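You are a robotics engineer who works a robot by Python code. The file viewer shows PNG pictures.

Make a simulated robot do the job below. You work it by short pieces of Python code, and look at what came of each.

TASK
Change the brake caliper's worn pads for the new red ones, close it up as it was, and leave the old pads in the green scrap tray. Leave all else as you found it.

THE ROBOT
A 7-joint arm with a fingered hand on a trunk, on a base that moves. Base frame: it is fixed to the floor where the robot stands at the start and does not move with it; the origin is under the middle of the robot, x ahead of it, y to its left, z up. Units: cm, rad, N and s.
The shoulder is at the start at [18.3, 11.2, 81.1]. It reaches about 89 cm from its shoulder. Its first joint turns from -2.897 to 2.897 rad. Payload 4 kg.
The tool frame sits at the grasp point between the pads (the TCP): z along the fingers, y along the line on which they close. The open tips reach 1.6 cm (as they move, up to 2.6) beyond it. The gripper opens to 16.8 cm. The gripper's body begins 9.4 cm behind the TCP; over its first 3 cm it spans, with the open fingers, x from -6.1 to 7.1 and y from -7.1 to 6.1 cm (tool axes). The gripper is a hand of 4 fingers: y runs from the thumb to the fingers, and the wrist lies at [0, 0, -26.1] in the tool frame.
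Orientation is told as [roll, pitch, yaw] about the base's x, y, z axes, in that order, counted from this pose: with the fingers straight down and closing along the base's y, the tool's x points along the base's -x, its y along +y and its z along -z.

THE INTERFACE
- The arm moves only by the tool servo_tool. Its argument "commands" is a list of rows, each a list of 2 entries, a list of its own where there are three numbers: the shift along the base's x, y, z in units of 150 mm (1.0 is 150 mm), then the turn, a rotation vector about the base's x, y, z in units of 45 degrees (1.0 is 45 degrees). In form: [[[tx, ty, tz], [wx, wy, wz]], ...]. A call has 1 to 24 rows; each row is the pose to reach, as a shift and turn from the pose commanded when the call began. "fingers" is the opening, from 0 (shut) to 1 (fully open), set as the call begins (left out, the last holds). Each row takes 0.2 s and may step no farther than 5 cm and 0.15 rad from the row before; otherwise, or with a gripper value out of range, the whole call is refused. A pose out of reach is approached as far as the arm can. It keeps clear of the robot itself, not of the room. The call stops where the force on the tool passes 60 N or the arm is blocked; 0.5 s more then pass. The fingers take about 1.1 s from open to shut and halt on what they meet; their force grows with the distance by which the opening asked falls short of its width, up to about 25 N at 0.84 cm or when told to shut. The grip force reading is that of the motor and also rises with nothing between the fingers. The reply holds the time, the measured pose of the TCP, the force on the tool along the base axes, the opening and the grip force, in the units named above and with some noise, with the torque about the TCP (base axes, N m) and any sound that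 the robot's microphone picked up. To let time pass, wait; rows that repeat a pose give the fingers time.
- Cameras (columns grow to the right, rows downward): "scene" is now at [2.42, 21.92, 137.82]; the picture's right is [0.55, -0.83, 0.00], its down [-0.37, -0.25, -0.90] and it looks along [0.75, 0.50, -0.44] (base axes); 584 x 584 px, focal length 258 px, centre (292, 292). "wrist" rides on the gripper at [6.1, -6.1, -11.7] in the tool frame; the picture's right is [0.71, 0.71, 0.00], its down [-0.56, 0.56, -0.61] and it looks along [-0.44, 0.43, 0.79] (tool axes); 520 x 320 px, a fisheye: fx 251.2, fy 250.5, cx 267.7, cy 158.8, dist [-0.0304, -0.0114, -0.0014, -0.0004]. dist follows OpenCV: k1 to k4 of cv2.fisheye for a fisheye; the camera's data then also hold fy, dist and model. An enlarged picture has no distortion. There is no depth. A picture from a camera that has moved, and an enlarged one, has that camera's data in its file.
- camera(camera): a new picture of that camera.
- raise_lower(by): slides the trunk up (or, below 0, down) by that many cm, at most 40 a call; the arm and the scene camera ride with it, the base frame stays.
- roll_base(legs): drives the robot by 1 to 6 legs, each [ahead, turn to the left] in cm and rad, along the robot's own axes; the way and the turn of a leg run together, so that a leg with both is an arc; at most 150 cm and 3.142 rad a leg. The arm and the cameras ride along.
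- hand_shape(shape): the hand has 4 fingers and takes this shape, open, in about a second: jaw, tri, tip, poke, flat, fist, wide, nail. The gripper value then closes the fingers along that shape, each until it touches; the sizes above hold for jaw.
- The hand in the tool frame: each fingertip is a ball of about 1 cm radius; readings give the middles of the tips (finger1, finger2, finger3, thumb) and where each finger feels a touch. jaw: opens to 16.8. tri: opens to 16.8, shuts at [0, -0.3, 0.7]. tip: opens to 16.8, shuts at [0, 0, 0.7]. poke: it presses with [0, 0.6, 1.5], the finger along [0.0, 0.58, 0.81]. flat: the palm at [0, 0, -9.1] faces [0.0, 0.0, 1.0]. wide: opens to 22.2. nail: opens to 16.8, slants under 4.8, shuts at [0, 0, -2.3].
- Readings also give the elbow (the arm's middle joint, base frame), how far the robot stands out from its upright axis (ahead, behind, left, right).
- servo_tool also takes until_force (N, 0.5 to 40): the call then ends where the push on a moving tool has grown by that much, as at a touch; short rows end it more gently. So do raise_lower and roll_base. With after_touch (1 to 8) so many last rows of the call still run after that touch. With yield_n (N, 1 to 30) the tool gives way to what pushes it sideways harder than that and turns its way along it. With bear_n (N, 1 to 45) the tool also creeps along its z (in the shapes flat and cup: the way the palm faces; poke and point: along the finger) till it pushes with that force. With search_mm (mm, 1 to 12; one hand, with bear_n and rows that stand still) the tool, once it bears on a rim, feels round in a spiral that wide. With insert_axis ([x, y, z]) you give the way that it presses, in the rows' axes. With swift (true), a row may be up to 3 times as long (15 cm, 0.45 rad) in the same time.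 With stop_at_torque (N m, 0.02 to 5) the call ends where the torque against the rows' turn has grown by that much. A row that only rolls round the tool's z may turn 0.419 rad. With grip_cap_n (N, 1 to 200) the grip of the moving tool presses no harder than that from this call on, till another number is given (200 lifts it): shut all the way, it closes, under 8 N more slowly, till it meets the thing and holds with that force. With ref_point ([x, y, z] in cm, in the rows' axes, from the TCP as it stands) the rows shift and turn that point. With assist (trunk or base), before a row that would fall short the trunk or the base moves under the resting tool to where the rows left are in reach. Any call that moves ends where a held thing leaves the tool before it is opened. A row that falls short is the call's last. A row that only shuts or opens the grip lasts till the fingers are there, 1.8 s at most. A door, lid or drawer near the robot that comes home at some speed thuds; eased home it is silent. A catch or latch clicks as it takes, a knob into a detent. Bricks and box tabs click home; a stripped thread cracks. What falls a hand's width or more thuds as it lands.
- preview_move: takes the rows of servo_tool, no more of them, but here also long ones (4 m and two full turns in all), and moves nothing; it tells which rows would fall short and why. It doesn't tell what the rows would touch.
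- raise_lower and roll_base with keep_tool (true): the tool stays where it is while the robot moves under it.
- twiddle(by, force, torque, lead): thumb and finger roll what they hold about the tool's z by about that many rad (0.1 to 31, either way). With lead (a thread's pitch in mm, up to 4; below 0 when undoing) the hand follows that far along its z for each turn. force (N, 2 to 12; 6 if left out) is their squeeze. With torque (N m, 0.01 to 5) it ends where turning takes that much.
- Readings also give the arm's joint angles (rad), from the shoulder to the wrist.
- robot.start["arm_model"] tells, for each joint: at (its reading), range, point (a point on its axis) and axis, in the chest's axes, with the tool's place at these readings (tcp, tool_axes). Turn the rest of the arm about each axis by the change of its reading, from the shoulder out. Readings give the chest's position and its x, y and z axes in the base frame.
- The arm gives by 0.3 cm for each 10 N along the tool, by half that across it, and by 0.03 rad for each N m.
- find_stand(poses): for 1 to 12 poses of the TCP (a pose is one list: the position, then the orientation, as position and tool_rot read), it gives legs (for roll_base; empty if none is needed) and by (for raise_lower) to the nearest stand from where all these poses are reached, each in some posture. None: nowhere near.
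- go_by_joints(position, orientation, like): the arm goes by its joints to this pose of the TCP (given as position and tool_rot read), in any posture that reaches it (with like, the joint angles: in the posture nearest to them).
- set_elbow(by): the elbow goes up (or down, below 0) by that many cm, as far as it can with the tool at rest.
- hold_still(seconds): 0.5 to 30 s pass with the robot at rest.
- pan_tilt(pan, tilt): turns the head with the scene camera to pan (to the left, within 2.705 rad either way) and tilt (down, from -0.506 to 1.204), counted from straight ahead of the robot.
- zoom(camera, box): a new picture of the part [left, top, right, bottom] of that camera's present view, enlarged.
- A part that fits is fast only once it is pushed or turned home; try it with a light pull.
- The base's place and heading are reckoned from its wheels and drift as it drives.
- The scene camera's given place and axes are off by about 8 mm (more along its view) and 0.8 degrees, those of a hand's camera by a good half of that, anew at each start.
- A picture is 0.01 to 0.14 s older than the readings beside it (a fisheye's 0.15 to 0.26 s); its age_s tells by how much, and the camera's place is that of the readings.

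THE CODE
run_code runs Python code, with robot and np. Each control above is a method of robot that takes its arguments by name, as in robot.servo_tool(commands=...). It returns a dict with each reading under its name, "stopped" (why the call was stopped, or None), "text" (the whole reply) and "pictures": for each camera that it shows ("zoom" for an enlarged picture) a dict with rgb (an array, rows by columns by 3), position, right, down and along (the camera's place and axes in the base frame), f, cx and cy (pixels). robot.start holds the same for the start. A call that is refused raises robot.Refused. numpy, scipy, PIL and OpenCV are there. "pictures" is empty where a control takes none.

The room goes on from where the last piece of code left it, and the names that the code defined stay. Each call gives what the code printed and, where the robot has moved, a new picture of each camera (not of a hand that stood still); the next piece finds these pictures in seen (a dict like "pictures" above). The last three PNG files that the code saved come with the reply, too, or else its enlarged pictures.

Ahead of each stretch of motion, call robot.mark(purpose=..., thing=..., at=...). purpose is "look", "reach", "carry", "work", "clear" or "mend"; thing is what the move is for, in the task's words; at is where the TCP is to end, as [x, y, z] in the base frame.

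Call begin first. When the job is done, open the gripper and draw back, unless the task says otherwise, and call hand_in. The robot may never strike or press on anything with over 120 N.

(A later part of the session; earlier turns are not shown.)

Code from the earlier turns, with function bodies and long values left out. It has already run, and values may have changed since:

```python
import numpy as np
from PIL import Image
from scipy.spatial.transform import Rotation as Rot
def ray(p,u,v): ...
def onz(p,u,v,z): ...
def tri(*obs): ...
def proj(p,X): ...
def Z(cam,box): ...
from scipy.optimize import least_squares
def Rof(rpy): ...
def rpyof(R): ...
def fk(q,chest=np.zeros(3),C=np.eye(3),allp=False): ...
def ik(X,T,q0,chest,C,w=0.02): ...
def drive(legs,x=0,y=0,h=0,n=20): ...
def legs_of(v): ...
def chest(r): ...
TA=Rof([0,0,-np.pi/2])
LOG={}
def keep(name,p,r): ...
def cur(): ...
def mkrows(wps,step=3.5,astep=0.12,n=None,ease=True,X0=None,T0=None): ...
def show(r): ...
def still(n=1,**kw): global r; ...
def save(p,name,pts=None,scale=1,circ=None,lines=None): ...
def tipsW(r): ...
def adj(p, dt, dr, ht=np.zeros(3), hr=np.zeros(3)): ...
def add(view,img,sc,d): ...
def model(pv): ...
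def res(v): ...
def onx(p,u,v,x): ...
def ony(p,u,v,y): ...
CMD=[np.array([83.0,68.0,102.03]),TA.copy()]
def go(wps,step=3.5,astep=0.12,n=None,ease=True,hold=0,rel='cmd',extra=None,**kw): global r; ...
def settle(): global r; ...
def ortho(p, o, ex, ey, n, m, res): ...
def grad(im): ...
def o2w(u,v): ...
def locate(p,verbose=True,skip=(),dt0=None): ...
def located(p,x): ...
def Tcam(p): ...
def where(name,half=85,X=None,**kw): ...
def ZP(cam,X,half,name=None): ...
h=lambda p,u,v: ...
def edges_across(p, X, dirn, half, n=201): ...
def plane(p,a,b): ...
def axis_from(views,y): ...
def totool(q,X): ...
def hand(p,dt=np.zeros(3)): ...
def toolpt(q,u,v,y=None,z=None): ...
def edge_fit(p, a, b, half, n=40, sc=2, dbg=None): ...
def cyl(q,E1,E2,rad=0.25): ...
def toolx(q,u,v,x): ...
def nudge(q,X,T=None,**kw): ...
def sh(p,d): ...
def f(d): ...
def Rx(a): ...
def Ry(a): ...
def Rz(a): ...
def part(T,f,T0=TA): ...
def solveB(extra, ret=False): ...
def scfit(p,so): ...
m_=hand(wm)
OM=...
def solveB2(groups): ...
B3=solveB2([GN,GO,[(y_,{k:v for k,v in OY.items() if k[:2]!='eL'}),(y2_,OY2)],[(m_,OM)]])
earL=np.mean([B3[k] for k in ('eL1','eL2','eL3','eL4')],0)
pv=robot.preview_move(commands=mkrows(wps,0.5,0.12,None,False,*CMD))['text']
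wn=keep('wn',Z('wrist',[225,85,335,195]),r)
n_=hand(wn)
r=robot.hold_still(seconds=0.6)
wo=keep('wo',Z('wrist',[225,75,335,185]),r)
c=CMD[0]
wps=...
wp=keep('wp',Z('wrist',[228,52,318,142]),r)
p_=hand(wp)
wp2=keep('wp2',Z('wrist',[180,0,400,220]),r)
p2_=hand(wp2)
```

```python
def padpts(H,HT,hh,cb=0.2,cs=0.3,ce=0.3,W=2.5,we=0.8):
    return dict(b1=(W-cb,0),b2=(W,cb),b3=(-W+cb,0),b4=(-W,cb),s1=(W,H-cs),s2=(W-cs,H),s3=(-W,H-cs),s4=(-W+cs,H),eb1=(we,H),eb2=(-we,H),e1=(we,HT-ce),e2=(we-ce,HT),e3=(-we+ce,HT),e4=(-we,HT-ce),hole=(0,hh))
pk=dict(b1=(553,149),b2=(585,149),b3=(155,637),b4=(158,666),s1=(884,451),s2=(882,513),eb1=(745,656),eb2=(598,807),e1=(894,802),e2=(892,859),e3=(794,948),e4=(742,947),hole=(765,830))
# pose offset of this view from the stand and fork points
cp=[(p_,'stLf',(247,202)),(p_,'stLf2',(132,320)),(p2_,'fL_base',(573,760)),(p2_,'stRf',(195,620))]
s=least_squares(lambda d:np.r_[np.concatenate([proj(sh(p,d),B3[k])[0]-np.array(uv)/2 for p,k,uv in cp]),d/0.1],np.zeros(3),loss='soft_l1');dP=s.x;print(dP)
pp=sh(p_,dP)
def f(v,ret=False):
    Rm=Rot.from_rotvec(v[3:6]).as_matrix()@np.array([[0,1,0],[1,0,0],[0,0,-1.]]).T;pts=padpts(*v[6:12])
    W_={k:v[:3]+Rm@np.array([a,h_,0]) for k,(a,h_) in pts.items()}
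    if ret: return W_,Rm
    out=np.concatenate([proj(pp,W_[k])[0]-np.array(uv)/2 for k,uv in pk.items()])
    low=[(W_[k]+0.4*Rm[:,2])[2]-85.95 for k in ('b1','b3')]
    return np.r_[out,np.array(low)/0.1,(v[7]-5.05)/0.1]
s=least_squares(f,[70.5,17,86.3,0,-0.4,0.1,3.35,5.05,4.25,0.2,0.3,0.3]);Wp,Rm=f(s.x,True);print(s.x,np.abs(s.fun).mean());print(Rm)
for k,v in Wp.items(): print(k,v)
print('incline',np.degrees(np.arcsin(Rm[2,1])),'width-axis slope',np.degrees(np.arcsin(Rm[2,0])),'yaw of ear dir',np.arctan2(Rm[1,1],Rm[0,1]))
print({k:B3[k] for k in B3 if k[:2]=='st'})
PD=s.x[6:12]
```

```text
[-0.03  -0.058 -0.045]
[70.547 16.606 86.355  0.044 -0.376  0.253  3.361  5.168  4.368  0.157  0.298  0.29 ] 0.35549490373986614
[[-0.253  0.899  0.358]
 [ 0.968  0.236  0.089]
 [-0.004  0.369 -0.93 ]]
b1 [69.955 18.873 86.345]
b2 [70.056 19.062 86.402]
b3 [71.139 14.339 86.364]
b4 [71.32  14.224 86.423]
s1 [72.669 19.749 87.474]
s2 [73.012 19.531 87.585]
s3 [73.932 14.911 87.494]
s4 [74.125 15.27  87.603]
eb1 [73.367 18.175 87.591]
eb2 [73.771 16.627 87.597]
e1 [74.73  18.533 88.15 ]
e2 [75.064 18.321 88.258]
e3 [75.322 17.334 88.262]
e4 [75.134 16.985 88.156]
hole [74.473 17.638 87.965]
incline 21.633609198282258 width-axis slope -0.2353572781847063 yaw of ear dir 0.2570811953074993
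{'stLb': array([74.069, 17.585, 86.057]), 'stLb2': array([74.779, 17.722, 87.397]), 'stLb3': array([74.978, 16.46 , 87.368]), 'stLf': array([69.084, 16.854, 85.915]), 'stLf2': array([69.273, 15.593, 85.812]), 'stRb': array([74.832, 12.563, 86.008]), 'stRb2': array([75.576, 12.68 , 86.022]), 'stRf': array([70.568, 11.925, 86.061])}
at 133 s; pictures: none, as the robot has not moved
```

```python
def earview(p,z=0.15):
    q_=hand(p);return ortho(q_,q_['Xm']+q_['Tm']@[0,0,z],q_['Tm'][:,1],q_['Tm'][:,0],300,240,0.01)
ims=[earview(LOG[k],z) for k,z in (('wU2',0.2),('wV',0.2),('wW',0.2),('wh2',0.2),('wi',0.2),('wj',0.2),('wa',-0.1),('wc2',-0.1))]
im=np.concatenate([np.concatenate(ims[:4],1),np.concatenate(ims[4:],1)],0)
im=np.clip(255*(im/255.)**0.6,0,255).astype(np.uint8)
im[:,120::240]=(0,255,0);im[150::300]=(0,255,0)
Image.fromarray(im).save('a.png')
```

```text
at 133 s; pictures: a.png
```

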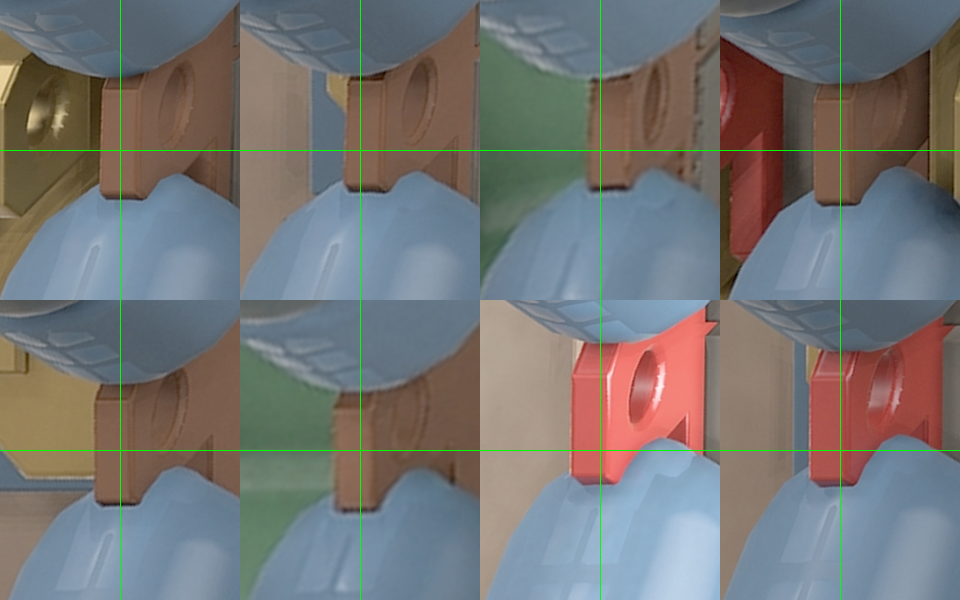

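```python
PSI=0.17
TR=Rof([0,0,PSI-np.pi])
ch_,C_=chest(r);ch_=ch_+[0,0,4.3]
Xh=np.array([74.9,17.0,92.5])
qh,e=ik(Xh,TR,np.array([0.55,0.3,0.7,1.2,0,1.2,0.6]),ch_,C_,w=0.1);print(qh,e)
q0=np.array(r['joint angles'])
for t in np.linspace(0,1,9):
    X,T=fk(q0+(qh-q0)*t,ch_,C_);tips=X+np.array([[12,0,0.3],[-12,0,0.3],[0,0,1.8]])@T.T;print(X,tips[:,2].round(1),tips[0,:2].round(0),tips[1,:2].round(0))
```

```text
[0.476 0.328 0.676 1.354 0.    1.111 0.708] 0.00021981257731348147
[72.371 16.355 97.634] [97.4 97.3 95.8] [70. 28.] [74.  5.]
[74.322 17.106 97.278] [97.6 96.4 95.5] [75. 29.] [74.  5.]
[75.898 17.652 96.838] [97.6 95.5 95. ] [79. 29.] [73.  6.]
[77.046 17.995 96.292] [97.3 94.6 94.5] [82. 29.] [72.  7.]
[77.717 18.142 95.635] [96.8 93.9 93.8] [85. 28.] [71.  9.]
[77.865 18.104 94.883] [95.9 93.3 93.1] [87. 26.] [69. 10.]
[77.457 17.893 94.072] [94.8 92.8 92.3] [88. 24.] [67. 12.]
[76.471 17.521 93.254] [93.5 92.4 91.5] [88. 22.] [65. 13.]
[74.9 17.  92.5] [92.2 92.2 90.7] [87. 19.] [63. 15.]
at 133 s; pictures: none, as the robot has not moved
```

```python
robot.mark(purpose='mend',thing="new red pad (left)",at=[74.8,16.9,88.4])
r=robot.raise_lower(by=4.3);show(r)
r=robot.go_by_joints(position=Xh.tolist(),orientation=[0,0,PSI-np.pi],like=qh.tolist());show(r)
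CMD[0]=Xh.copy();CMD[1]=TR.copy()
go([([74.8,16.9,91.2],TR)],step=0.6,fingers=0.2)
settle()
wq=keep('wq',Z('wrist',[190,60,350,220]),r);q_=hand(wq);print(q_['Xm'],rpyof(q_['Tm']))
save(wq,'a.png',scale=2,pts=list(Wp.values())+[B3[k] for k in B3 if k[:2] in ('st','fL','fR','bF')])
```

```text
clock: 134.4 | position: [72.31, 16.41, 97.67] | tool_rot: [0.001, 0.005, -1.409] | contact_force: [0.5, 0.1, -0.5] | wrist_torque: [0.0, -0.03, -0.01] | grip_width: 0.0 | grasp_force: 15.4 | fingertips: [[9.79, 0.03, 0.49], [-0.06, 0.57, 0.6], [-9.79, 0.09, 0.6], [-0.03, -0.78, 0.67]] | joint angles: [0.017, 1.093, 1.033, 0.541, -1.044, 1.567, -0.117] | trunk travel left (down, up): [-58.4, 0.6] | chest position: [17.66, 51.87, 109.88] | STOPPED: None
clock: 136.2 | position: [74.67, 17.03, 92.6] | tool_rot: [0.003, 0.003, -2.973] | contact_force: [-0.9, -0.3, -0.5] | wrist_torque: [0.02, 0.01, 0.0] | grip_width: 0.0 | grasp_force: 16.0 | fingertips: [[9.71, -0.07, 0.51], [-0.06, 0.57, 0.6], [-9.79, 0.09, 0.6], [-0.03, -0.78, 0.67]] | joint angles: [0.438, 0.382, 0.684, 1.346, 0.002, 1.11, 0.695] | trunk travel left (down, up): [-58.4, 0.6] | chest position: [17.66, 51.87, 109.87] | STOPPED: None
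clock: 137.5 | position: [74.74, 16.92, 91.33] | tool_rot: [0.002, 0.0, -2.972] | contact_force: [0.0, 0.0, 0.1] | wrist_torque: [0.0, -0.02, -0.03] | grip_width: 3.28 | grasp_force: 0.0 | fingertips: [[12.44, 0.03, -1.18], [0.04, 2.6, 0.66], [-12.36, 0.05, -1.32], [-0.04, -2.56, 0.7]] | joint angles: [0.433, 0.387, 0.696, 1.367, 0.003, 1.077, 0.688] | joints allow a turn about the tool's z of: [2.443, -3.84] | trunk travel left (down, up): [-58.4, 0.6] | chest position: [17.66, 51.88, 109.87] | STOPPED: None
clock: 138.0 | position: [74.74, 16.92, 91.31] | tool_rot: [0.002, 0.0, -2.972] | contact_force: [0.6, 0.9, -0.1] | mean force: [-0.09, 0.37, 0.06] | wrist_torque: [-0.02, 0.0, 0.01] | grip_width: 3.29 | grasp_force: 0.1 | fingertips: [[12.44, 0.03, -1.18], [0.04, 2.6, 0.66], [-12.36, 0.05, -1.32], [-0.04, -2.56, 0.7]] | joint angles: [0.433, 0.387, 0.698, 1.367, 0.003, 1.075, 0.688] | trunk travel left (down, up): [-58.4, 0.6] | chest position: [17.66, 51.88, 109.87] | STOPPED: None
[74.836 16.845 91.494] [ 0.002  0.002 -2.971]
at 138 s; pictures: scene, wrist, a.png
```

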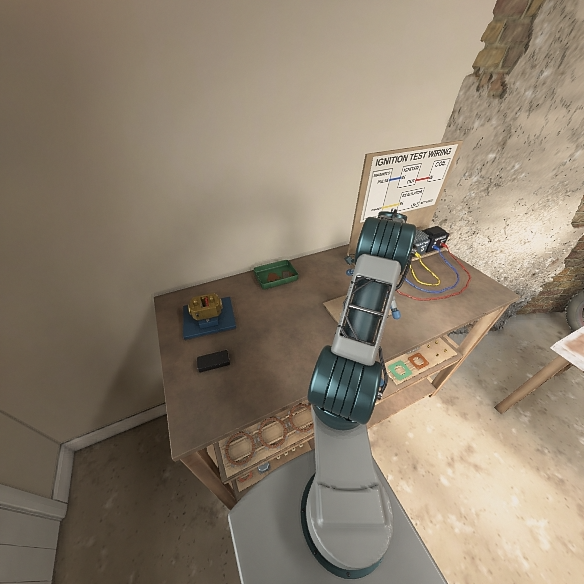

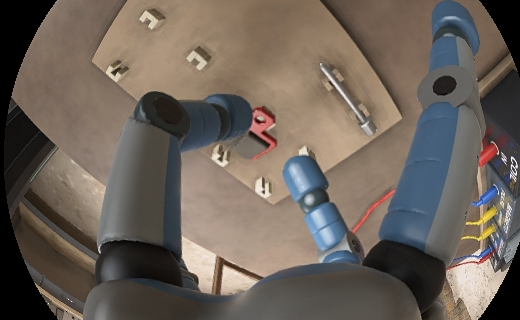

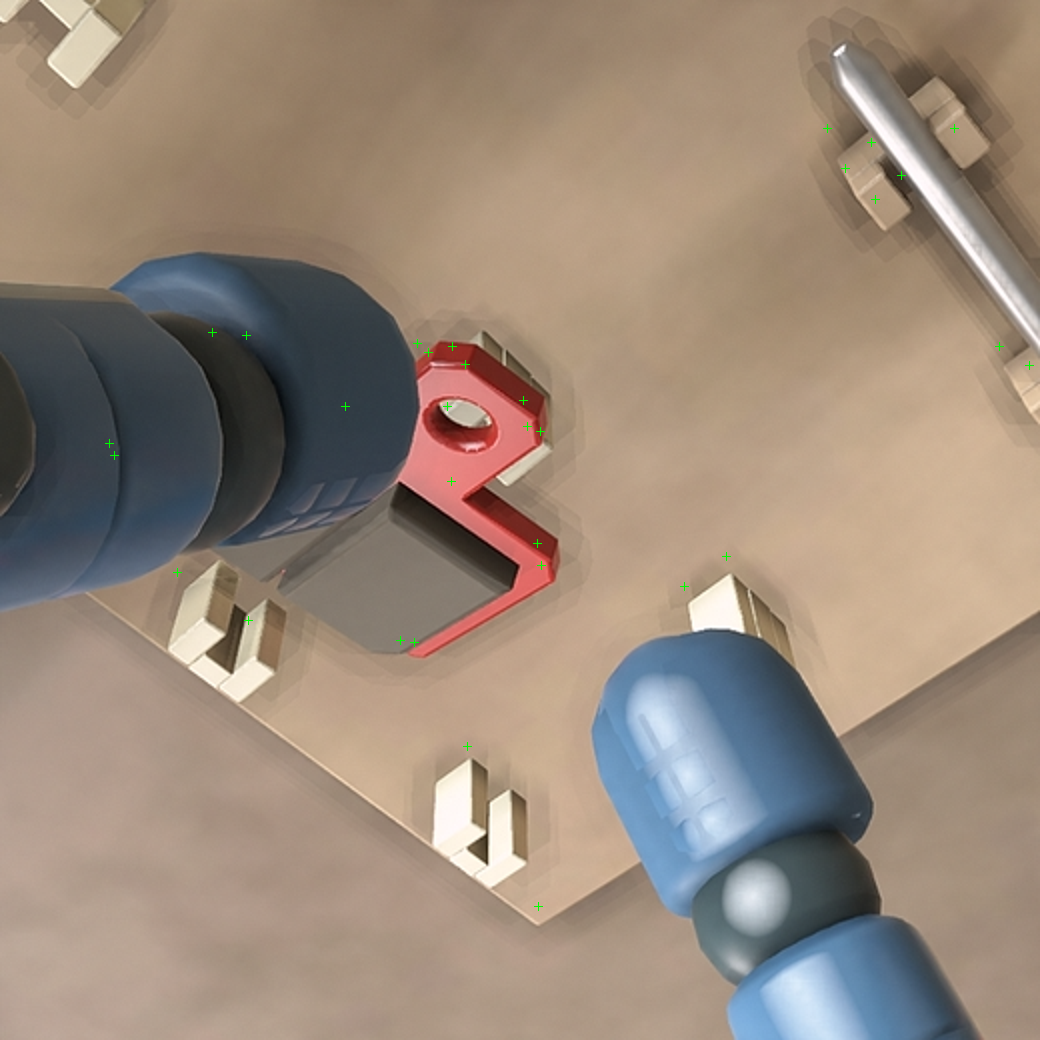

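```python
wq2=keep('wq2',Z('wrist',[232,98,296,162]),r);q2_=hand(wq2);save(wq2,'a.png',scale=2)
```

```text
at 138 s; pictures: a.png
```

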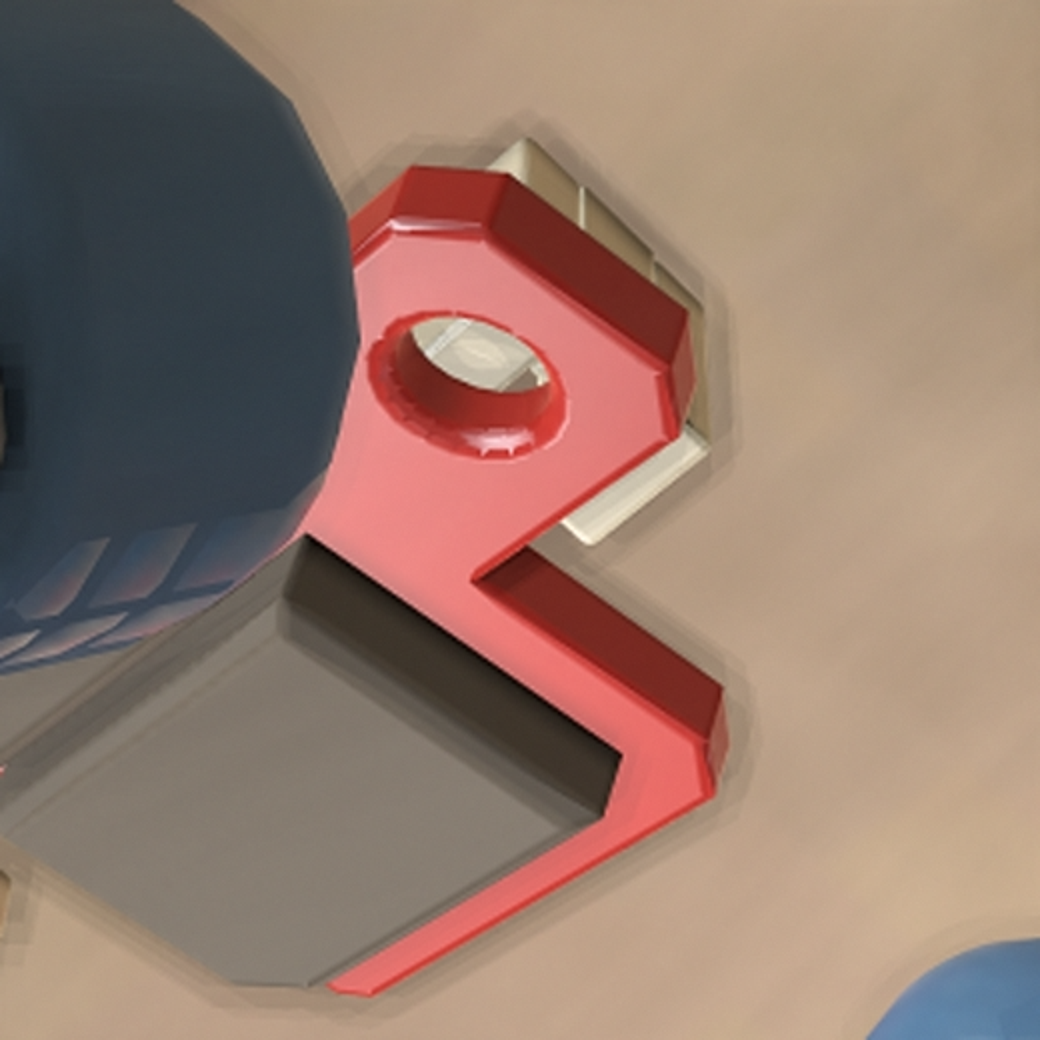

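```python
pk2=dict(e1=(391,222),e2=(488,229),e3=(668,368),e4=(679,439),eb2=(474,580),s4=(707,738),s3=(715,795),b4=(372,994),b3=(333,991),hole=(466,384))
cq=[(q_,'bFR',(539,923)),(q_,'stRf',(471,760)),(q_,'stRb',(689,603)),(q_,'stRb2',(732,574)),(q2_,'stLb3',(708,447))]
def f(v,ret=False):
    Rm=Rot.from_rotvec(v[3:6]).as_matrix()@np.array([[0,1,0],[1,0,0],[0,0,-1.]]).T;pts=padpts(*v[6:12]);d=v[12:15]
    W_={k:v[:3]+Rm@np.array([a,h_,0]) for k,(a,h_) in pts.items()}
    if ret: return W_,Rm,d
    out=[proj(pp,W_[k])[0]-np.array(uv)/2 for k,uv in pk.items()]+[(proj(sh(q2_,d),W_[k])[0]-np.array(uv)/2)*0.7 for k,uv in pk2.items()]
    out+=[(proj(sh(p,d),B3[k])[0]-np.array(uv)/2)*0.3 for p,k,uv in cq[:2]+cq[4:]]
    low=[(W_[k]+0.4*Rm[:,2])[2]-85.95 for k in ('b1','b3')]
    return np.r_[np.concatenate(out),np.array(low)/0.1,(v[7]-5.1)/0.1,d/0.15]
s=least_squares(f,np.r_[70.5,16.6,86.3,0,-0.4,0.25,PD,0,0,0],loss='soft_l1');Wp,Rm,dq=f(s.x,True);print(s.x,np.abs(s.fun).mean())
PD=s.x[6:12];Q=sh(q2_,dq);Q['Xm']=q2_['Xm']+dq
gp=s.x[:3]+Rm@[0,PD[1]-0.47,0.2];print('grip point',gp,totool(Q,gp),'incline',np.degrees(np.arcsin(Rm[2,1])),'yaw',np.arctan2(Rm[1,1],Rm[0,1]))
for k in ('e1','e4','eb1','eb2','b1','b3'): print(k,totool(Q,Wp[k]))
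pt=[tri((Q,708/2,447/2),(pp,664/2,912/2))[0],onz(Q,592/2,545/2,87.4),onz(Q,527/2,138/2,85.95)]
print('post',[(p_x,totool(Q,p_x)) for p_x in pt])
```

```text
[70.543 16.607 86.358  0.051 -0.373  0.253  3.364  5.173  4.365  0.158  0.291  0.295 -0.054  0.189 -0.076] 0.4787220177373499
grip point [74.846 17.733 87.898] [ 0.174 -0.685  3.519] incline 21.526186210721697 yaw 0.25577714270182245
e1 [ 0.196 -1.488  3.265]
e4 [0.333 0.106 3.273]
eb1 [-1.209 -1.37   3.818]
eb2 [-1.071  0.224  3.826]
b1 [-4.462 -2.643  5.04 ]
b3 [-4.059  2.025  5.062]
post [(array([74.972, 16.461, 87.341]), array([0.082, 0.59 , 4.078])), (array([74.254, 16.371, 87.4  ]), array([-0.641,  0.557,  4.018])), (array([74.791, 17.664, 85.95 ]), array([ 0.105, -0.629,  5.467]))]
at 138 s; pictures: none, as the robot has not moved
```

```python
go([(CMD[0]+Q['Tm']@np.array([0.17,0.03,1.5]),None),(CMD[0]+Q['Tm']@np.array([0.17,0.03,2.9]),None)],step=0.5,ease=False,until_force=2.0)
settle()
wr=keep('wr',Z('wrist',[225,95,315,185]),r);r_=hand(wr);save(wr,'a.png',scale=2)
def padfit(p,pk,v0,extra=None):
    def f(v,ret=False):
        Rm=Rot.from_rotvec(v[3:6]).as_matrix()@v0[1];o=v0[0]+v[:3];pts=padpts(*PD)
        W_={}
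        for k,(a,h_) in pts.items():
            W_[k]=o+Rm@np.array([a,h_,0]);W_[k+'B']=o+Rm@np.array([a,h_,0.4])
        if ret: return W_,Rm,o
        out=np.concatenate([proj(p,W_[k])[0]-np.array(uv)/2 for k,uv in pk.items()])
        return np.r_[out,extra(v,W_,Rm) if extra else []]
    s=least_squares(f,np.zeros(6),loss='soft_l1');print('padfit',s.x,np.abs(s.fun).mean());return f(s.x,True)
PAD0=(s.x[:3].copy(),Rm.copy())
R_=sh(r_,dq);R_['Xm']=r_['Xm']+dq;print(totool(R_,gp))
save(R_,'a.png',scale=2,pts=list(Wp.values()))
```

```text
clock: 139.6 | position: [75.03, 16.91, 88.36] | tool_rot: [0.002, 0.0, -2.972] | contact_force: [-0.9, -0.1, 0.1] | wrist_torque: [0.01, 0.01, 0.0] | grip_width: 3.29 | grasp_force: 0.2 | fingertips: [[12.44, 0.03, -1.18], [0.04, 2.6, 0.66], [-12.36, 0.05, -1.32], [-0.04, -2.56, 0.7]] | joint angles: [0.433, 0.386, 0.757, 1.37, 0.003, 1.011, 0.689] | joints allow a turn about the tool's z of: [2.443, -3.84] | trunk travel left (down, up): [-58.4, 0.6] | chest position: [17.66, 51.88, 109.87] | STOPPED: None
clock: 140.1 | position: [75.03, 16.91, 88.37] | tool_rot: [0.002, 0.0, -2.972] | contact_force: [-0.2, -0.1, -0.4] | mean force: [0.04, 0.08, -0.12] | wrist_torque: [0.03, 0.02, -0.01] | grip_width: 3.29 | grasp_force: 0.0 | fingertips: [[12.44, 0.03, -1.18], [0.04, 2.6, 0.66], [-12.36, 0.05, -1.32], [-0.04, -2.56, 0.7]] | joint angles: [0.433, 0.386, 0.757, 1.37, 0.003, 1.011, 0.689] | trunk travel left (down, up): [-58.4, 0.6] | chest position: [17.66, 51.88, 109.87] | STOPPED: None
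[-0.017 -0.738  0.589]
at 140 s; pictures: scene, wrist, a.png
```

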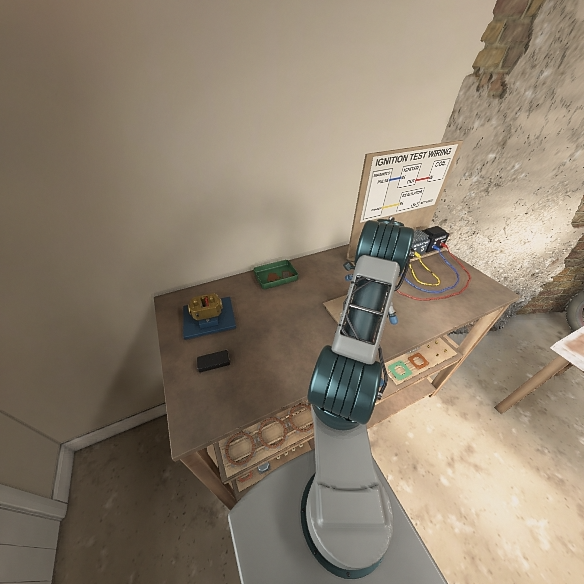

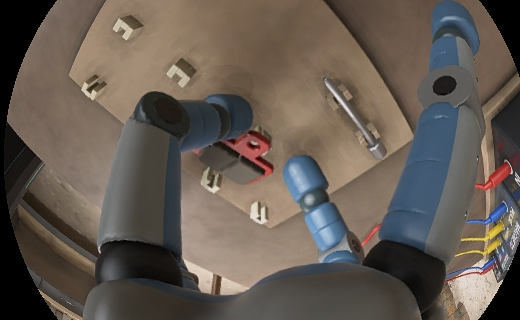

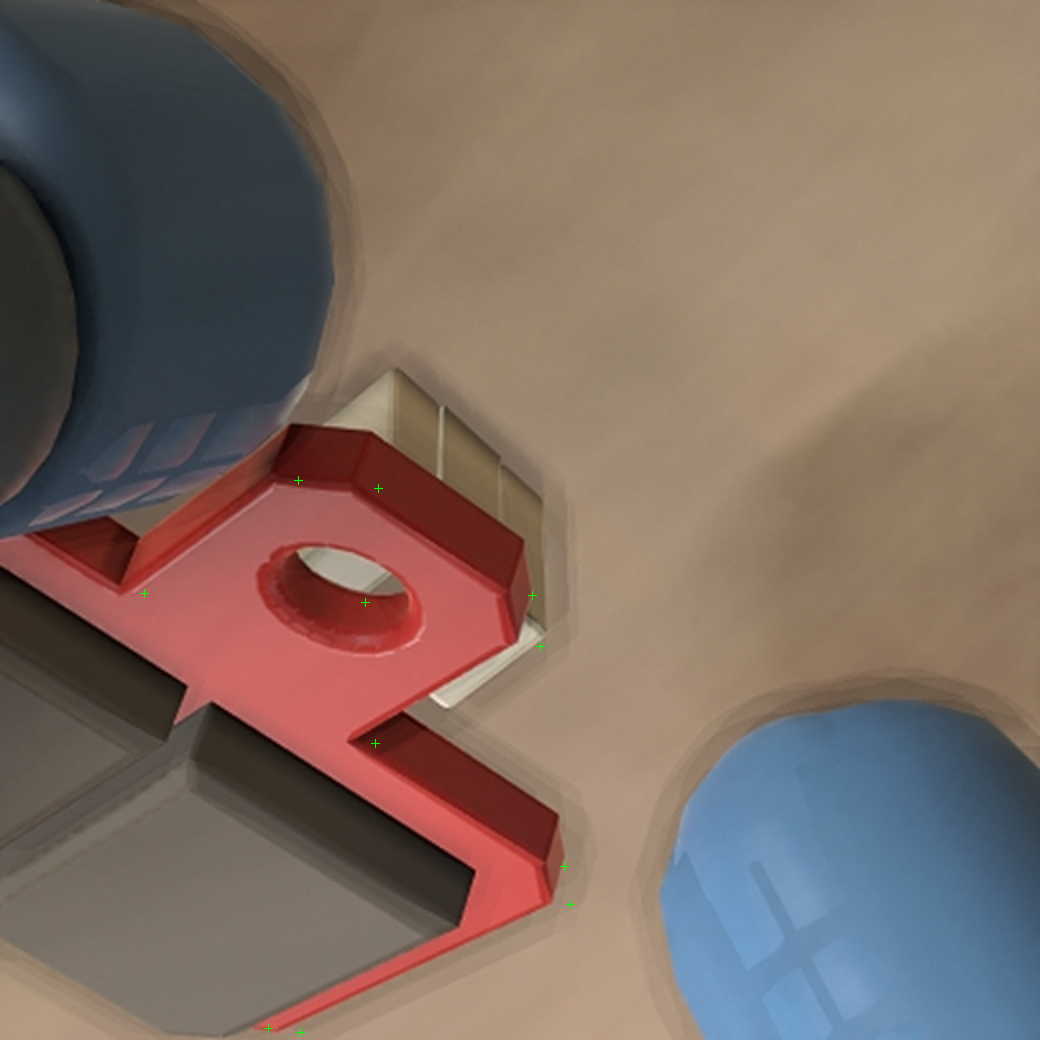

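```python
pk3=dict(e1=(272,478),e2=(357,485),e3=(510,590),e4=(517,643),eb2=(350,741),eb1=(121,592),s4=(545,865),s3=(551,903),b4=(277,1029),hole=(341,598),e1B=(290,424),e2B=(372,431),e3B=(524,541),s4B=(557,816))
W3,Rm3,o3_=padfit(R_,pk3,PAD0,lambda v,W,Rm:v[3:6]/0.003)
gp3=o3_+Rm3@[0,PD[1]-0.47,0.2];print(totool(R_,gp3))
print('post corner',totool(R_,pt[0]+(o3_-PAD0[0])))
```

```text
padfit [-0.098  0.088  0.001  0.001  0.    -0.   ] 1.0274880023220223
[-0.099 -0.838  0.587]
post corner [-0.192  0.433  1.147]
at 140 s; pictures: none, as the robot has not moved
```

```python
go([(CMD[0]+R_['Tm']@np.array([-0.12,-0.1,0.0]),None)],n=1,ease=False)
still(1,fingers=0.0,grip_cap_n=6)
r=robot.hold_still(seconds=0.8);show(r)
ws=keep('ws',Z('wrist',[225,95,315,185]),r);s_=hand(ws);save(ws,'a.png',scale=2)
```

```text
clock: 140.6 | position: [74.9, 16.88, 88.43] | tool_rot: [0.002, 0.0, -2.972] | contact_force: [-0.1, 0.9, 0.2] | wrist_torque: [-0.01, -0.01, -0.02] | grip_width: 3.29 | grasp_force: 0.0 | fingertips: [[12.44, 0.03, -1.18], [0.04, 2.6, 0.66], [-12.36, 0.05, -1.32], [-0.04, -2.56, 0.7]] | joint angles: [0.431, 0.389, 0.754, 1.379, 0.003, 1.007, 0.688] | joints allow a turn about the tool's z of: [2.443, -3.84] | trunk travel left (down, up): [-58.4, 0.6] | chest position: [17.66, 51.88, 109.87] | STOPPED: None
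clock: 142.5 | position: [74.87, 16.86, 88.42] | tool_rot: [0.002, 0.0, -2.972] | contact_force: [-1.2, -1.4, 0.7] | mean force: [0.15, -0.46, 0.04] | wrist_torque: [0.0, -0.01, -0.01] | grip_width: 1.62 | grasp_force: 6.1 | fingertips: [[11.11, -0.01, -0.21], [0.06, 1.07, 0.61], [-11.2, -0.01, -0.35], [-0.02, -2.11, 0.51]] | touch: [-, [0.06, 0.3, 0.75], -, [-0.04, -1.33, 0.53]] | joint angles: [0.431, 0.389, 0.754, 1.379, 0.003, 1.007, 0.688] | joints allow a turn about the tool's z of: [2.443, -3.84] | trunk travel left (down, up): [-58.4, 0.6] | chest position: [17.66, 51.87, 109.87] | STOPPED: None
clock: 143.3 | position: [74.87, 16.86, 88.42] | tool_rot: [0.002, 0.0, -2.972] | contact_force: [0.2, -0.9, -0.3] | mean force: [-0.04, -1.21, 0.01] | wrist_torque: [-0.02, -0.03, -0.02] | grip_width: 1.62 | grasp_force: 6.2 | fingertips: [[9.89, 0.01, 0.43], [0.06, 1.07, 0.61], [-10.13, 0.09, 0.32], [-0.02, -2.11, 0.51]] | touch: [-, [0.01, 0.34, 0.72], -, [0.04, -1.34, 0.47]] | joint angles: [0.431, 0.389, 0.754, 1.379, 0.003, 1.007, 0.688] | trunk travel left (down, up): [-58.4, 0.6] | chest position: [17.66, 51.87, 109.87] | STOPPED: None
at 143 s; pictures: scene, wrist, a.png
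```

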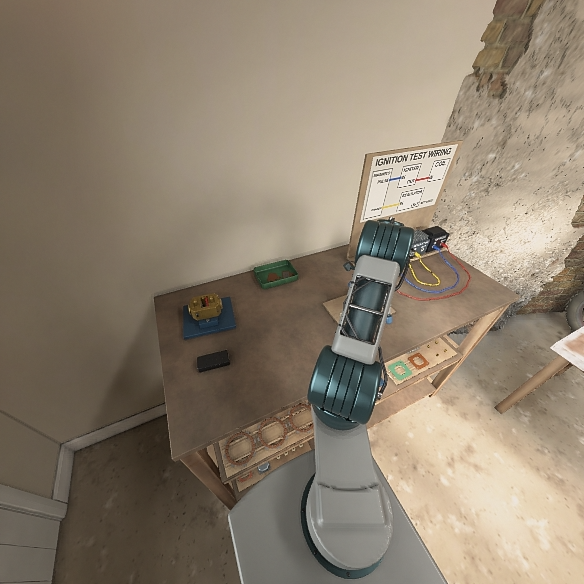

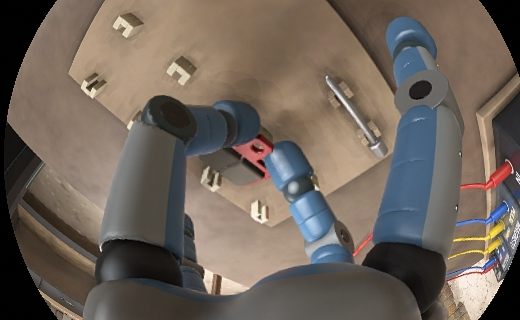

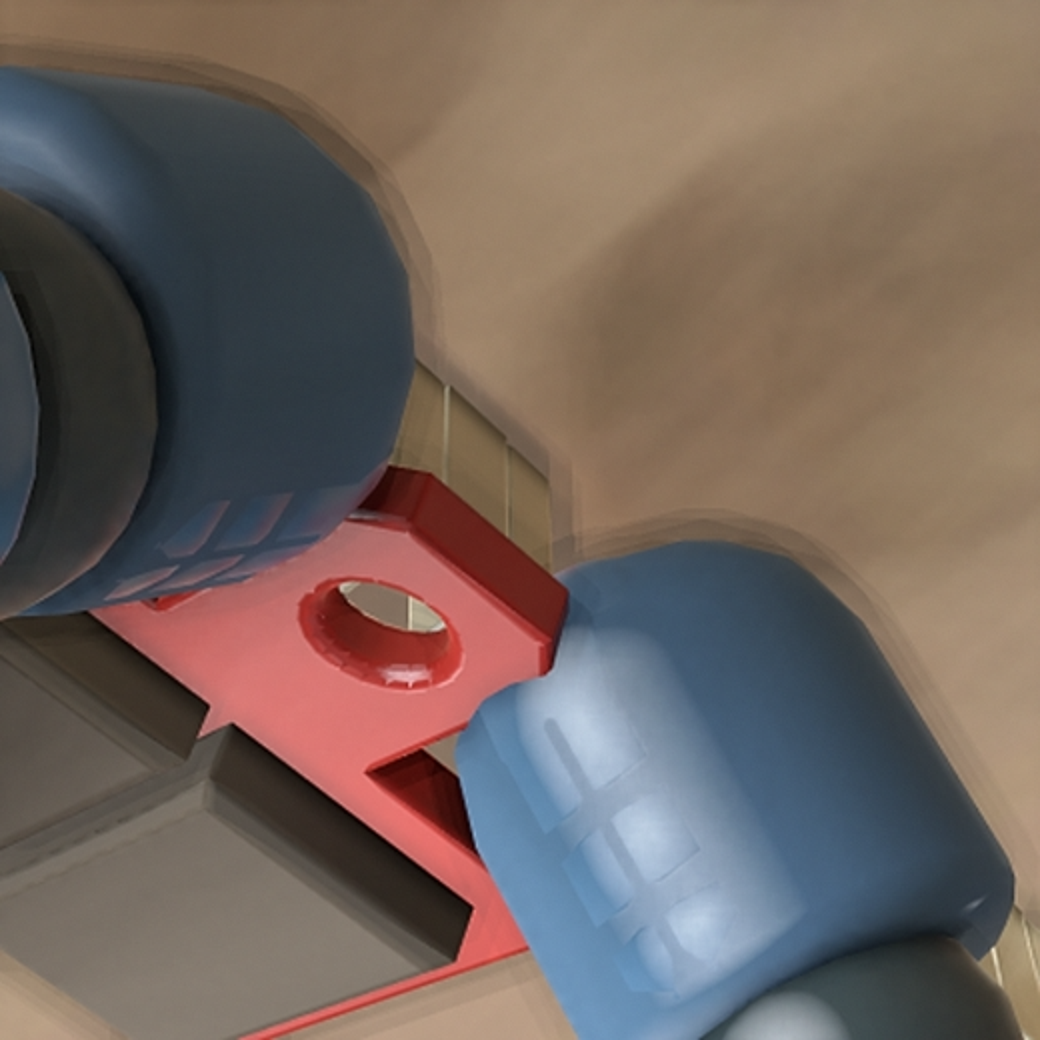

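```python
S_=dict(s_);S_['position']=s_['position']+(R_['position']-r_['position']);S_['Xm']=s_['Xm']+dq
pk4=dict(e2=(407,524),e3=(549,641),eb2=(367,772),eb1=(155,609),hole=(382,633),e2B=(429,472),e3B=(568,593),e1B=(390,466),eb2B=(419,749))
ws2=keep('ws2',Z('wrist',[190,100,320,230]),r);save(ws2,'a.png',scale=2)
W4,Rm4,o4=padfit(S_,pk4,(o3_,Rm3),lambda v,W,Rm:[(W['b1B'][2]-W3['b1B'][2])/0.05,(W['b3B'][2]-W3['b3B'][2])/0.05])
print('axes in tool',(Rm4.T@S_['Tm']))
for y in (0.34,-1.34):
    P_=S_['Xm']+S_['Tm']@[0.02,y,0.57];print('pinch point in pad frame (a,h,depth)',(P_-o4)@Rm4, 'top',PD[1])
```

```text
padfit [-0.211  0.004 -0.009 -0.019 -0.003 -0.092] 3.497494304766184
axes in tool [[ 0.007 -1.     0.012]
 [ 0.931  0.002 -0.364]
 [ 0.364  0.013  0.931]]
pinch point in pad frame (a,h,depth) [-0.812  4.884  0.21 ] top 5.17259303021229
pinch point in pad frame (a,h,depth) [0.868 4.88  0.188] top 5.17259303021229
at 143 s; pictures: a.png
```

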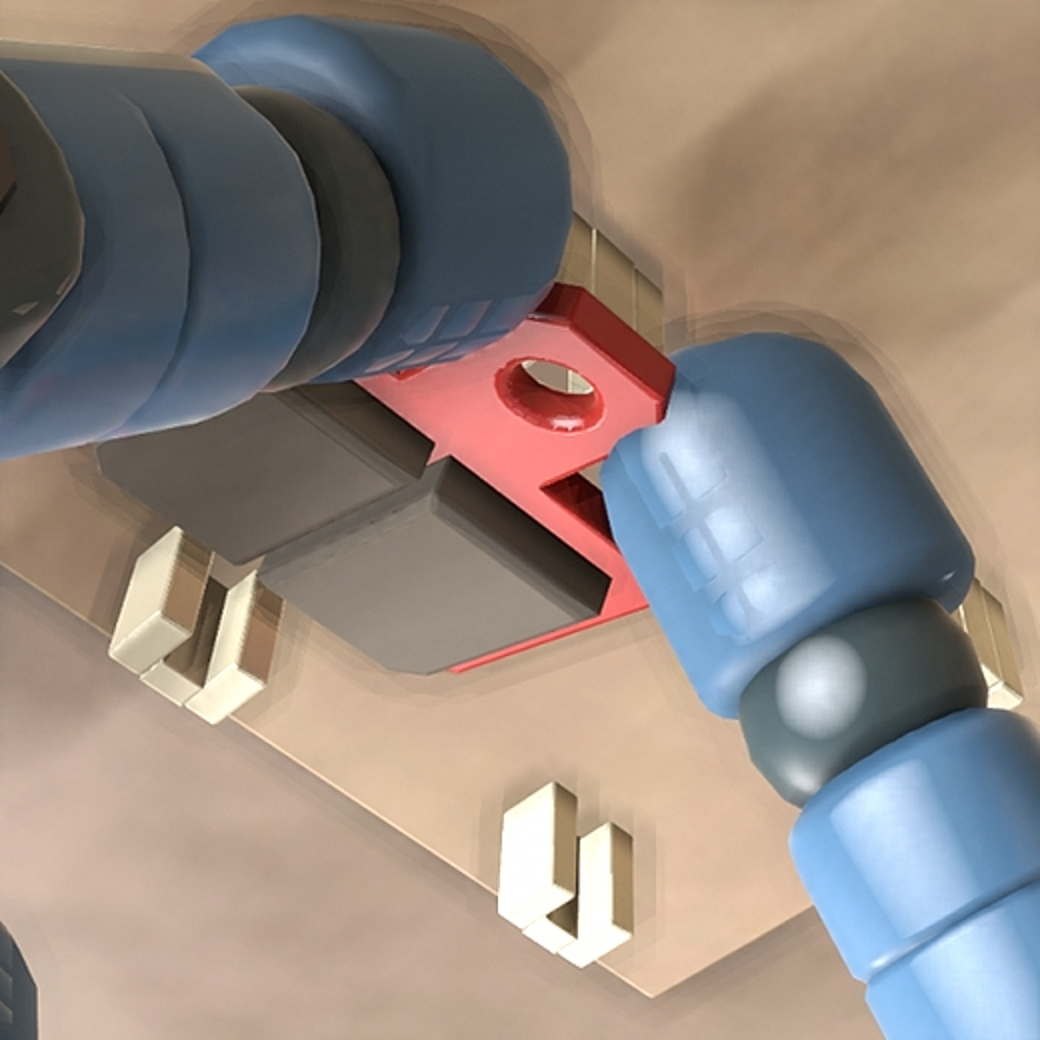

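```python
for k,uv in pk4.items(): print(k,proj(S_,W4[k])[0]*2-uv)
save(S_,'a.png',scale=2,pts=list(W4.values()),lines=[[S_['Xm']+S_['Tm']@[0,y,0.57] for y in (-1.3,0.3)]])
```

```text
e2 [2.492 2.549]
e3 [-0.822  2.854]
eb2 [2.653 3.591]
eb1 [3.229 0.437]
hole [-1.907  3.65 ]
e2B [ 2.732 -1.695]
e3B [-0.422 -5.601]
e1B [-35.763 -10.005]
eb2B [-29.015 -26.972]
at 143 s; pictures: a.png
```

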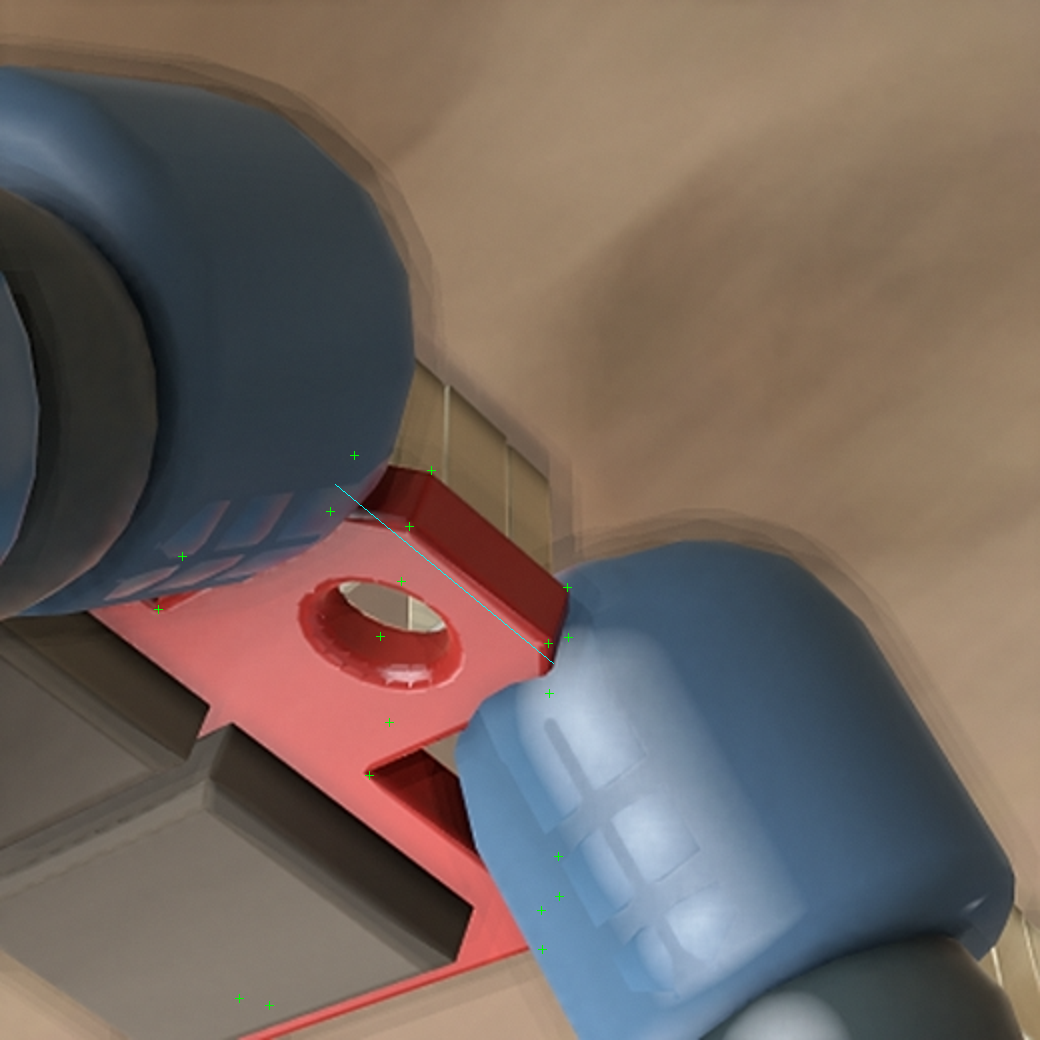

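```python
still(1,fingers=0.145)
go([(CMD[0]+S_['Tm']@np.array([-0.19,0.0,0.07]),None)],n=1,ease=False)
still(1,fingers=0.0,grip_cap_n=6)
r=robot.hold_still(seconds=0.6);show(r)
wt=keep('wt',Z('wrist',[225,95,315,185]),r);t_=hand(wt);save(t_,'a.png',scale=2,lines=[[t_['Xm']+t_['Tm']@[0,y,0.57] for y in (-1.3,0.6)]])
```

```text
clock: 144.6 | position: [74.88, 16.9, 88.43] | tool_rot: [0.002, 0.0, -2.972] | contact_force: [-0.9, 0.7, -0.2] | mean force: [0.13, -0.31, 0.32] | wrist_torque: [0.0, -0.01, -0.01] | grip_width: 2.4 | grasp_force: 0.0 | fingertips: [[11.9, -0.01, -0.82], [0.02, 2.1, 0.76], [-12.0, 0.02, -0.89], [-0.02, -2.07, 0.63]] | joint angles: [0.431, 0.389, 0.754, 1.379, 0.003, 1.007, 0.688] | joints allow a turn about the tool's z of: [2.443, -3.84] | trunk travel left (down, up): [-58.4, 0.6] | chest position: [17.66, 51.88, 109.87] | STOPPED: None
clock: 145.1 | position: [74.6, 16.86, 88.16] | tool_rot: [0.002, 0.0, -2.972] | contact_force: [-0.2, 0.1, 0.4] | wrist_torque: [0.02, 0.01, 0.01] | grip_width: 2.49 | grasp_force: 0.1 | fingertips: [[12.16, 0.0, -1.15], [-0.02, 2.14, 0.55], [-12.2, 0.04, -1.17], [-0.01, -2.17, 0.7]] | joint angles: [0.431, 0.393, 0.75, 1.389, 0.003, 1.0, 0.684] | joints allow a turn about the tool's z of: [2.443, -3.84] | trunk travel left (down, up): [-58.4, 0.6] | chest position: [17.65, 51.88, 109.87] | STOPPED: None
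clock: 146.4 | position: [74.66, 16.99, 88.14] | tool_rot: [0.001, 0.0, -2.972] | contact_force: [-0.2, 1.8, 0.3] | mean force: [-0.18, 0.37, 0.02] | wrist_torque: [0.04, -0.02, 0.0] | grip_width: 1.36 | grasp_force: 6.1 | fingertips: [[11.77, -0.01, -0.63], [0.03, 1.51, 0.58], [-11.75, 0.05, -0.72], [0.06, -1.48, 0.61]] | touch: [-, [-0.02, 0.82, 0.49], -, [-0.08, -0.8, 0.59]] | joint angles: [0.431, 0.393, 0.75, 1.389, 0.003, 1.0, 0.684] | joints allow a turn about the tool's z of: [2.443, -3.84] | trunk travel left (down, up): [-58.4, 0.6] | chest position: [17.66, 51.89, 109.87] | STOPPED: None
clock: 147.0 | position: [74.66, 16.97, 88.15] | tool_rot: [0.002, 0.0, -2.972] | contact_force: [-0.2, 1.5, -0.3] | mean force: [-0.22, 1.1, -0.1] | wrist_torque: [0.02, 0.05, 0.01] | grip_width: 1.36 | grasp_force: 5.8 | fingertips: [[10.46, -0.05, 0.18], [0.03, 1.51, 0.58], [-10.49, 0.01, 0.04], [0.06, -1.48, 0.61]] | touch: [-, [0.01, 0.81, 0.52], -, [-0.05, -0.77, 0.63]] | joint angles: [0.431, 0.393, 0.75, 1.389, 0.003, 1.0, 0.684] | trunk travel left (down, up): [-58.4, 0.6] | chest position: [17.66, 51.89, 109.87] | STOPPED: None
at 147 s; pictures: scene, wrist, a.png
```

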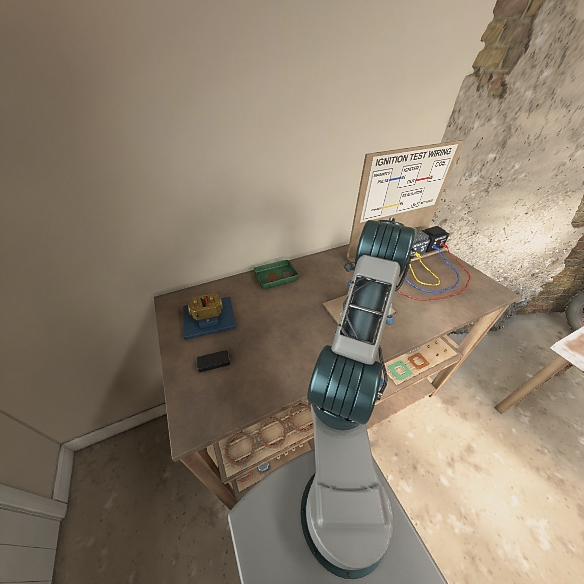

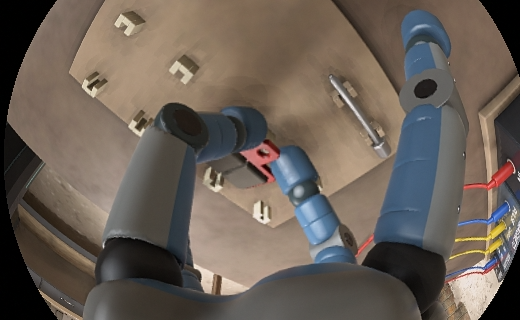

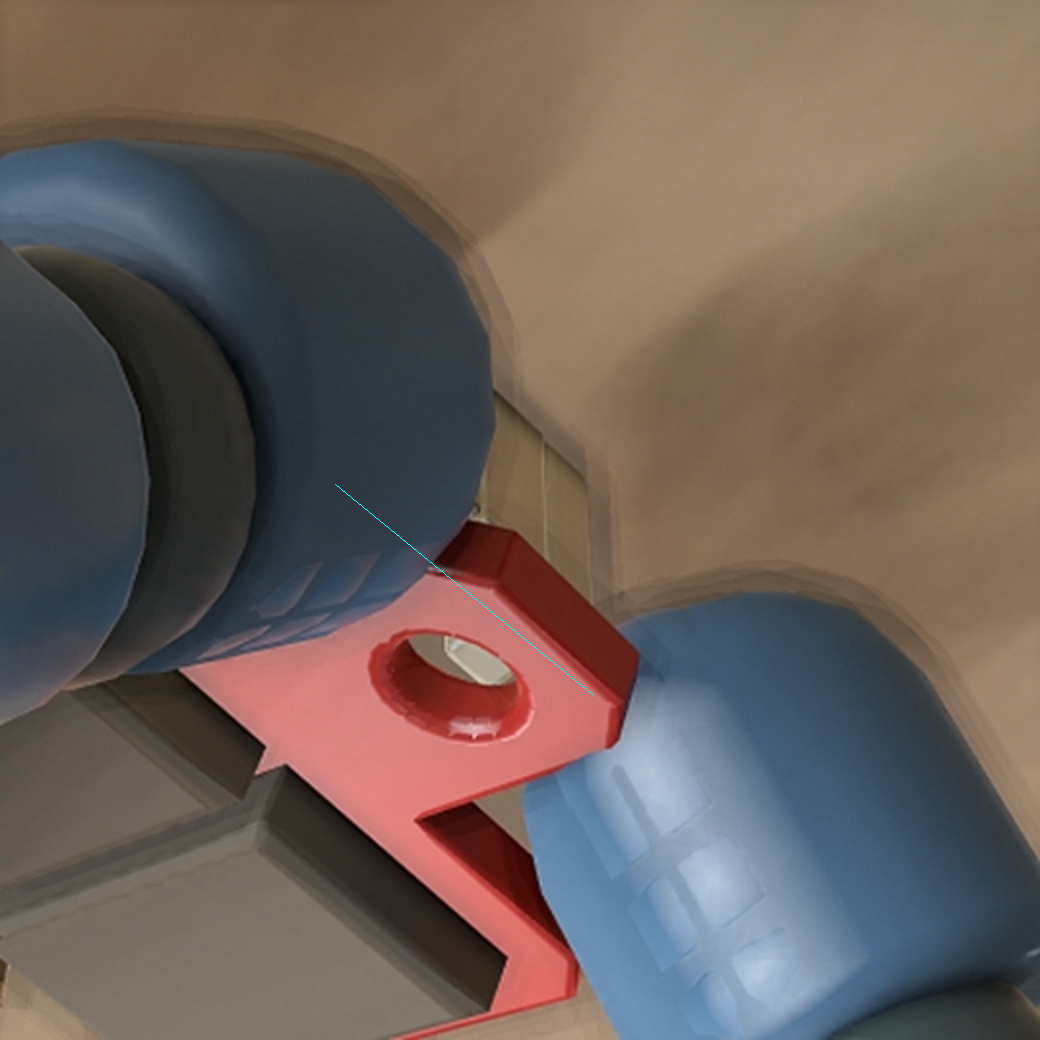

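```python
pk5=dict(e2=(492,581),e3=(617,706),eb2=(415,820),hole=(452,685),e2B=(514,530),e3B=(640,655),s3=(573,995),s4=(573,955))
T_=dict(t_);T_['position']=t_['position']+dq;T_['Xm']=t_['Xm']+dq;print(T_['Xm'],S_['Xm'],R_['Xm'])
for wz_ in (0.05,5):
    W5,Rm5,o5=padfit(T_,pk5,(o4,Rm4),lambda v,W,Rm:[(W['b1B'][2]-W['b3B'][2])/0.05,(W['b3B'][2]-W3['b3B'][2])/wz_,(Rm[2,1]-Rm4[2,1])/0.01])
    print('axes in tool',(Rm5.T@T_['Tm']))
    for y in (0.8,-0.8):
        P_=T_['Xm']+T_['Tm']@[0.0,y,0.59];print('pinch point in pad frame (a,h,depth)',(P_-o5)@Rm5)
```

```text
[74.694 16.955 88.383] [74.844 17.011 88.522] [74.988 17.011 88.488]
padfit [-0.017 -0.135 -0.016  0.015 -0.005 -0.071] 0.9802016265861331
axes in tool [[ 0.077 -0.997 -0.002]
 [ 0.926  0.072 -0.37 ]
 [ 0.369  0.026  0.929]]
pinch point in pad frame (a,h,depth) [-0.828  4.773  0.34 ]
pinch point in pad frame (a,h,depth) [0.767 4.658 0.298]
padfit [-0.048 -0.186 -0.082  0.012 -0.004 -0.071] 0.9738106776921946
axes in tool [[ 0.077 -0.997  0.001]
 [ 0.927  0.071 -0.368]
 [ 0.367  0.029  0.93 ]]
pinch point in pad frame (a,h,depth) [-0.786  4.83   0.287]
pinch point in pad frame (a,h,depth) [0.809 4.717 0.241]
at 147 s; pictures: none, as the robot has not moved
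```

```python
ex=T_['Tm'][:,0]*[1,1,0]
c=CMD[0]
go([(c+[0,0,0.7],None),(c-0.5*ex+[0,0,1.7],None)],step=0.3,ease=False,until_force=5)
settle()
wu=keep('wu',Z('wrist',[200,90,330,220]),r);u_=hand(wu);save(u_,'a.png',scale=2)
```

```text
clock: 148.9 | position: [74.17, 16.65, 89.88] | tool_rot: [0.002, 0.002, -2.972] | contact_force: [-0.4, -0.1, -0.6] | wrist_torque: [0.02, 0.0, 0.0] | grip_width: 1.37 | grasp_force: 6.5 | fingertips: [[9.72, -0.04, 0.54], [0.03, 1.51, 0.58], [-9.76, 0.03, 0.52], [0.06, -1.48, 0.61]] | touch: [-, [-0.16, 0.83, 0.47], -, [-0.11, -0.83, 0.58]] | joint angles: [0.435, 0.398, 0.71, 1.396, 0.002, 1.031, 0.675] | joints allow a turn about the tool's z of: [2.443, -3.84] | trunk travel left (down, up): [-58.4, 0.6] | chest position: [17.65, 51.88, 109.87] | STOPPED: None
clock: 149.4 | position: [74.18, 16.66, 89.87] | tool_rot: [0.002, 0.0, -2.972] | contact_force: [0.0, -0.4, -1.3] | mean force: [0.12, -0.08, -0.33] | wrist_torque: [0.04, -0.04, 0.02] | grip_width: 1.37 | grasp_force: 5.4 | fingertips: [[9.72, -0.04, 0.54], [0.03, 1.51, 0.58], [-9.76, 0.03, 0.52], [0.06, -1.48, 0.61]] | touch: [-, [-0.14, 0.86, 0.5], -, [-0.07, -0.79, 0.58]] | joint angles: [0.435, 0.398, 0.712, 1.396, 0.003, 1.031, 0.675] | trunk travel left (down, up): [-58.4, 0.6] | chest position: [17.66, 51.88, 109.87] | STOPPED: None
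at 149 s; pictures: scene, wrist, a.png
```

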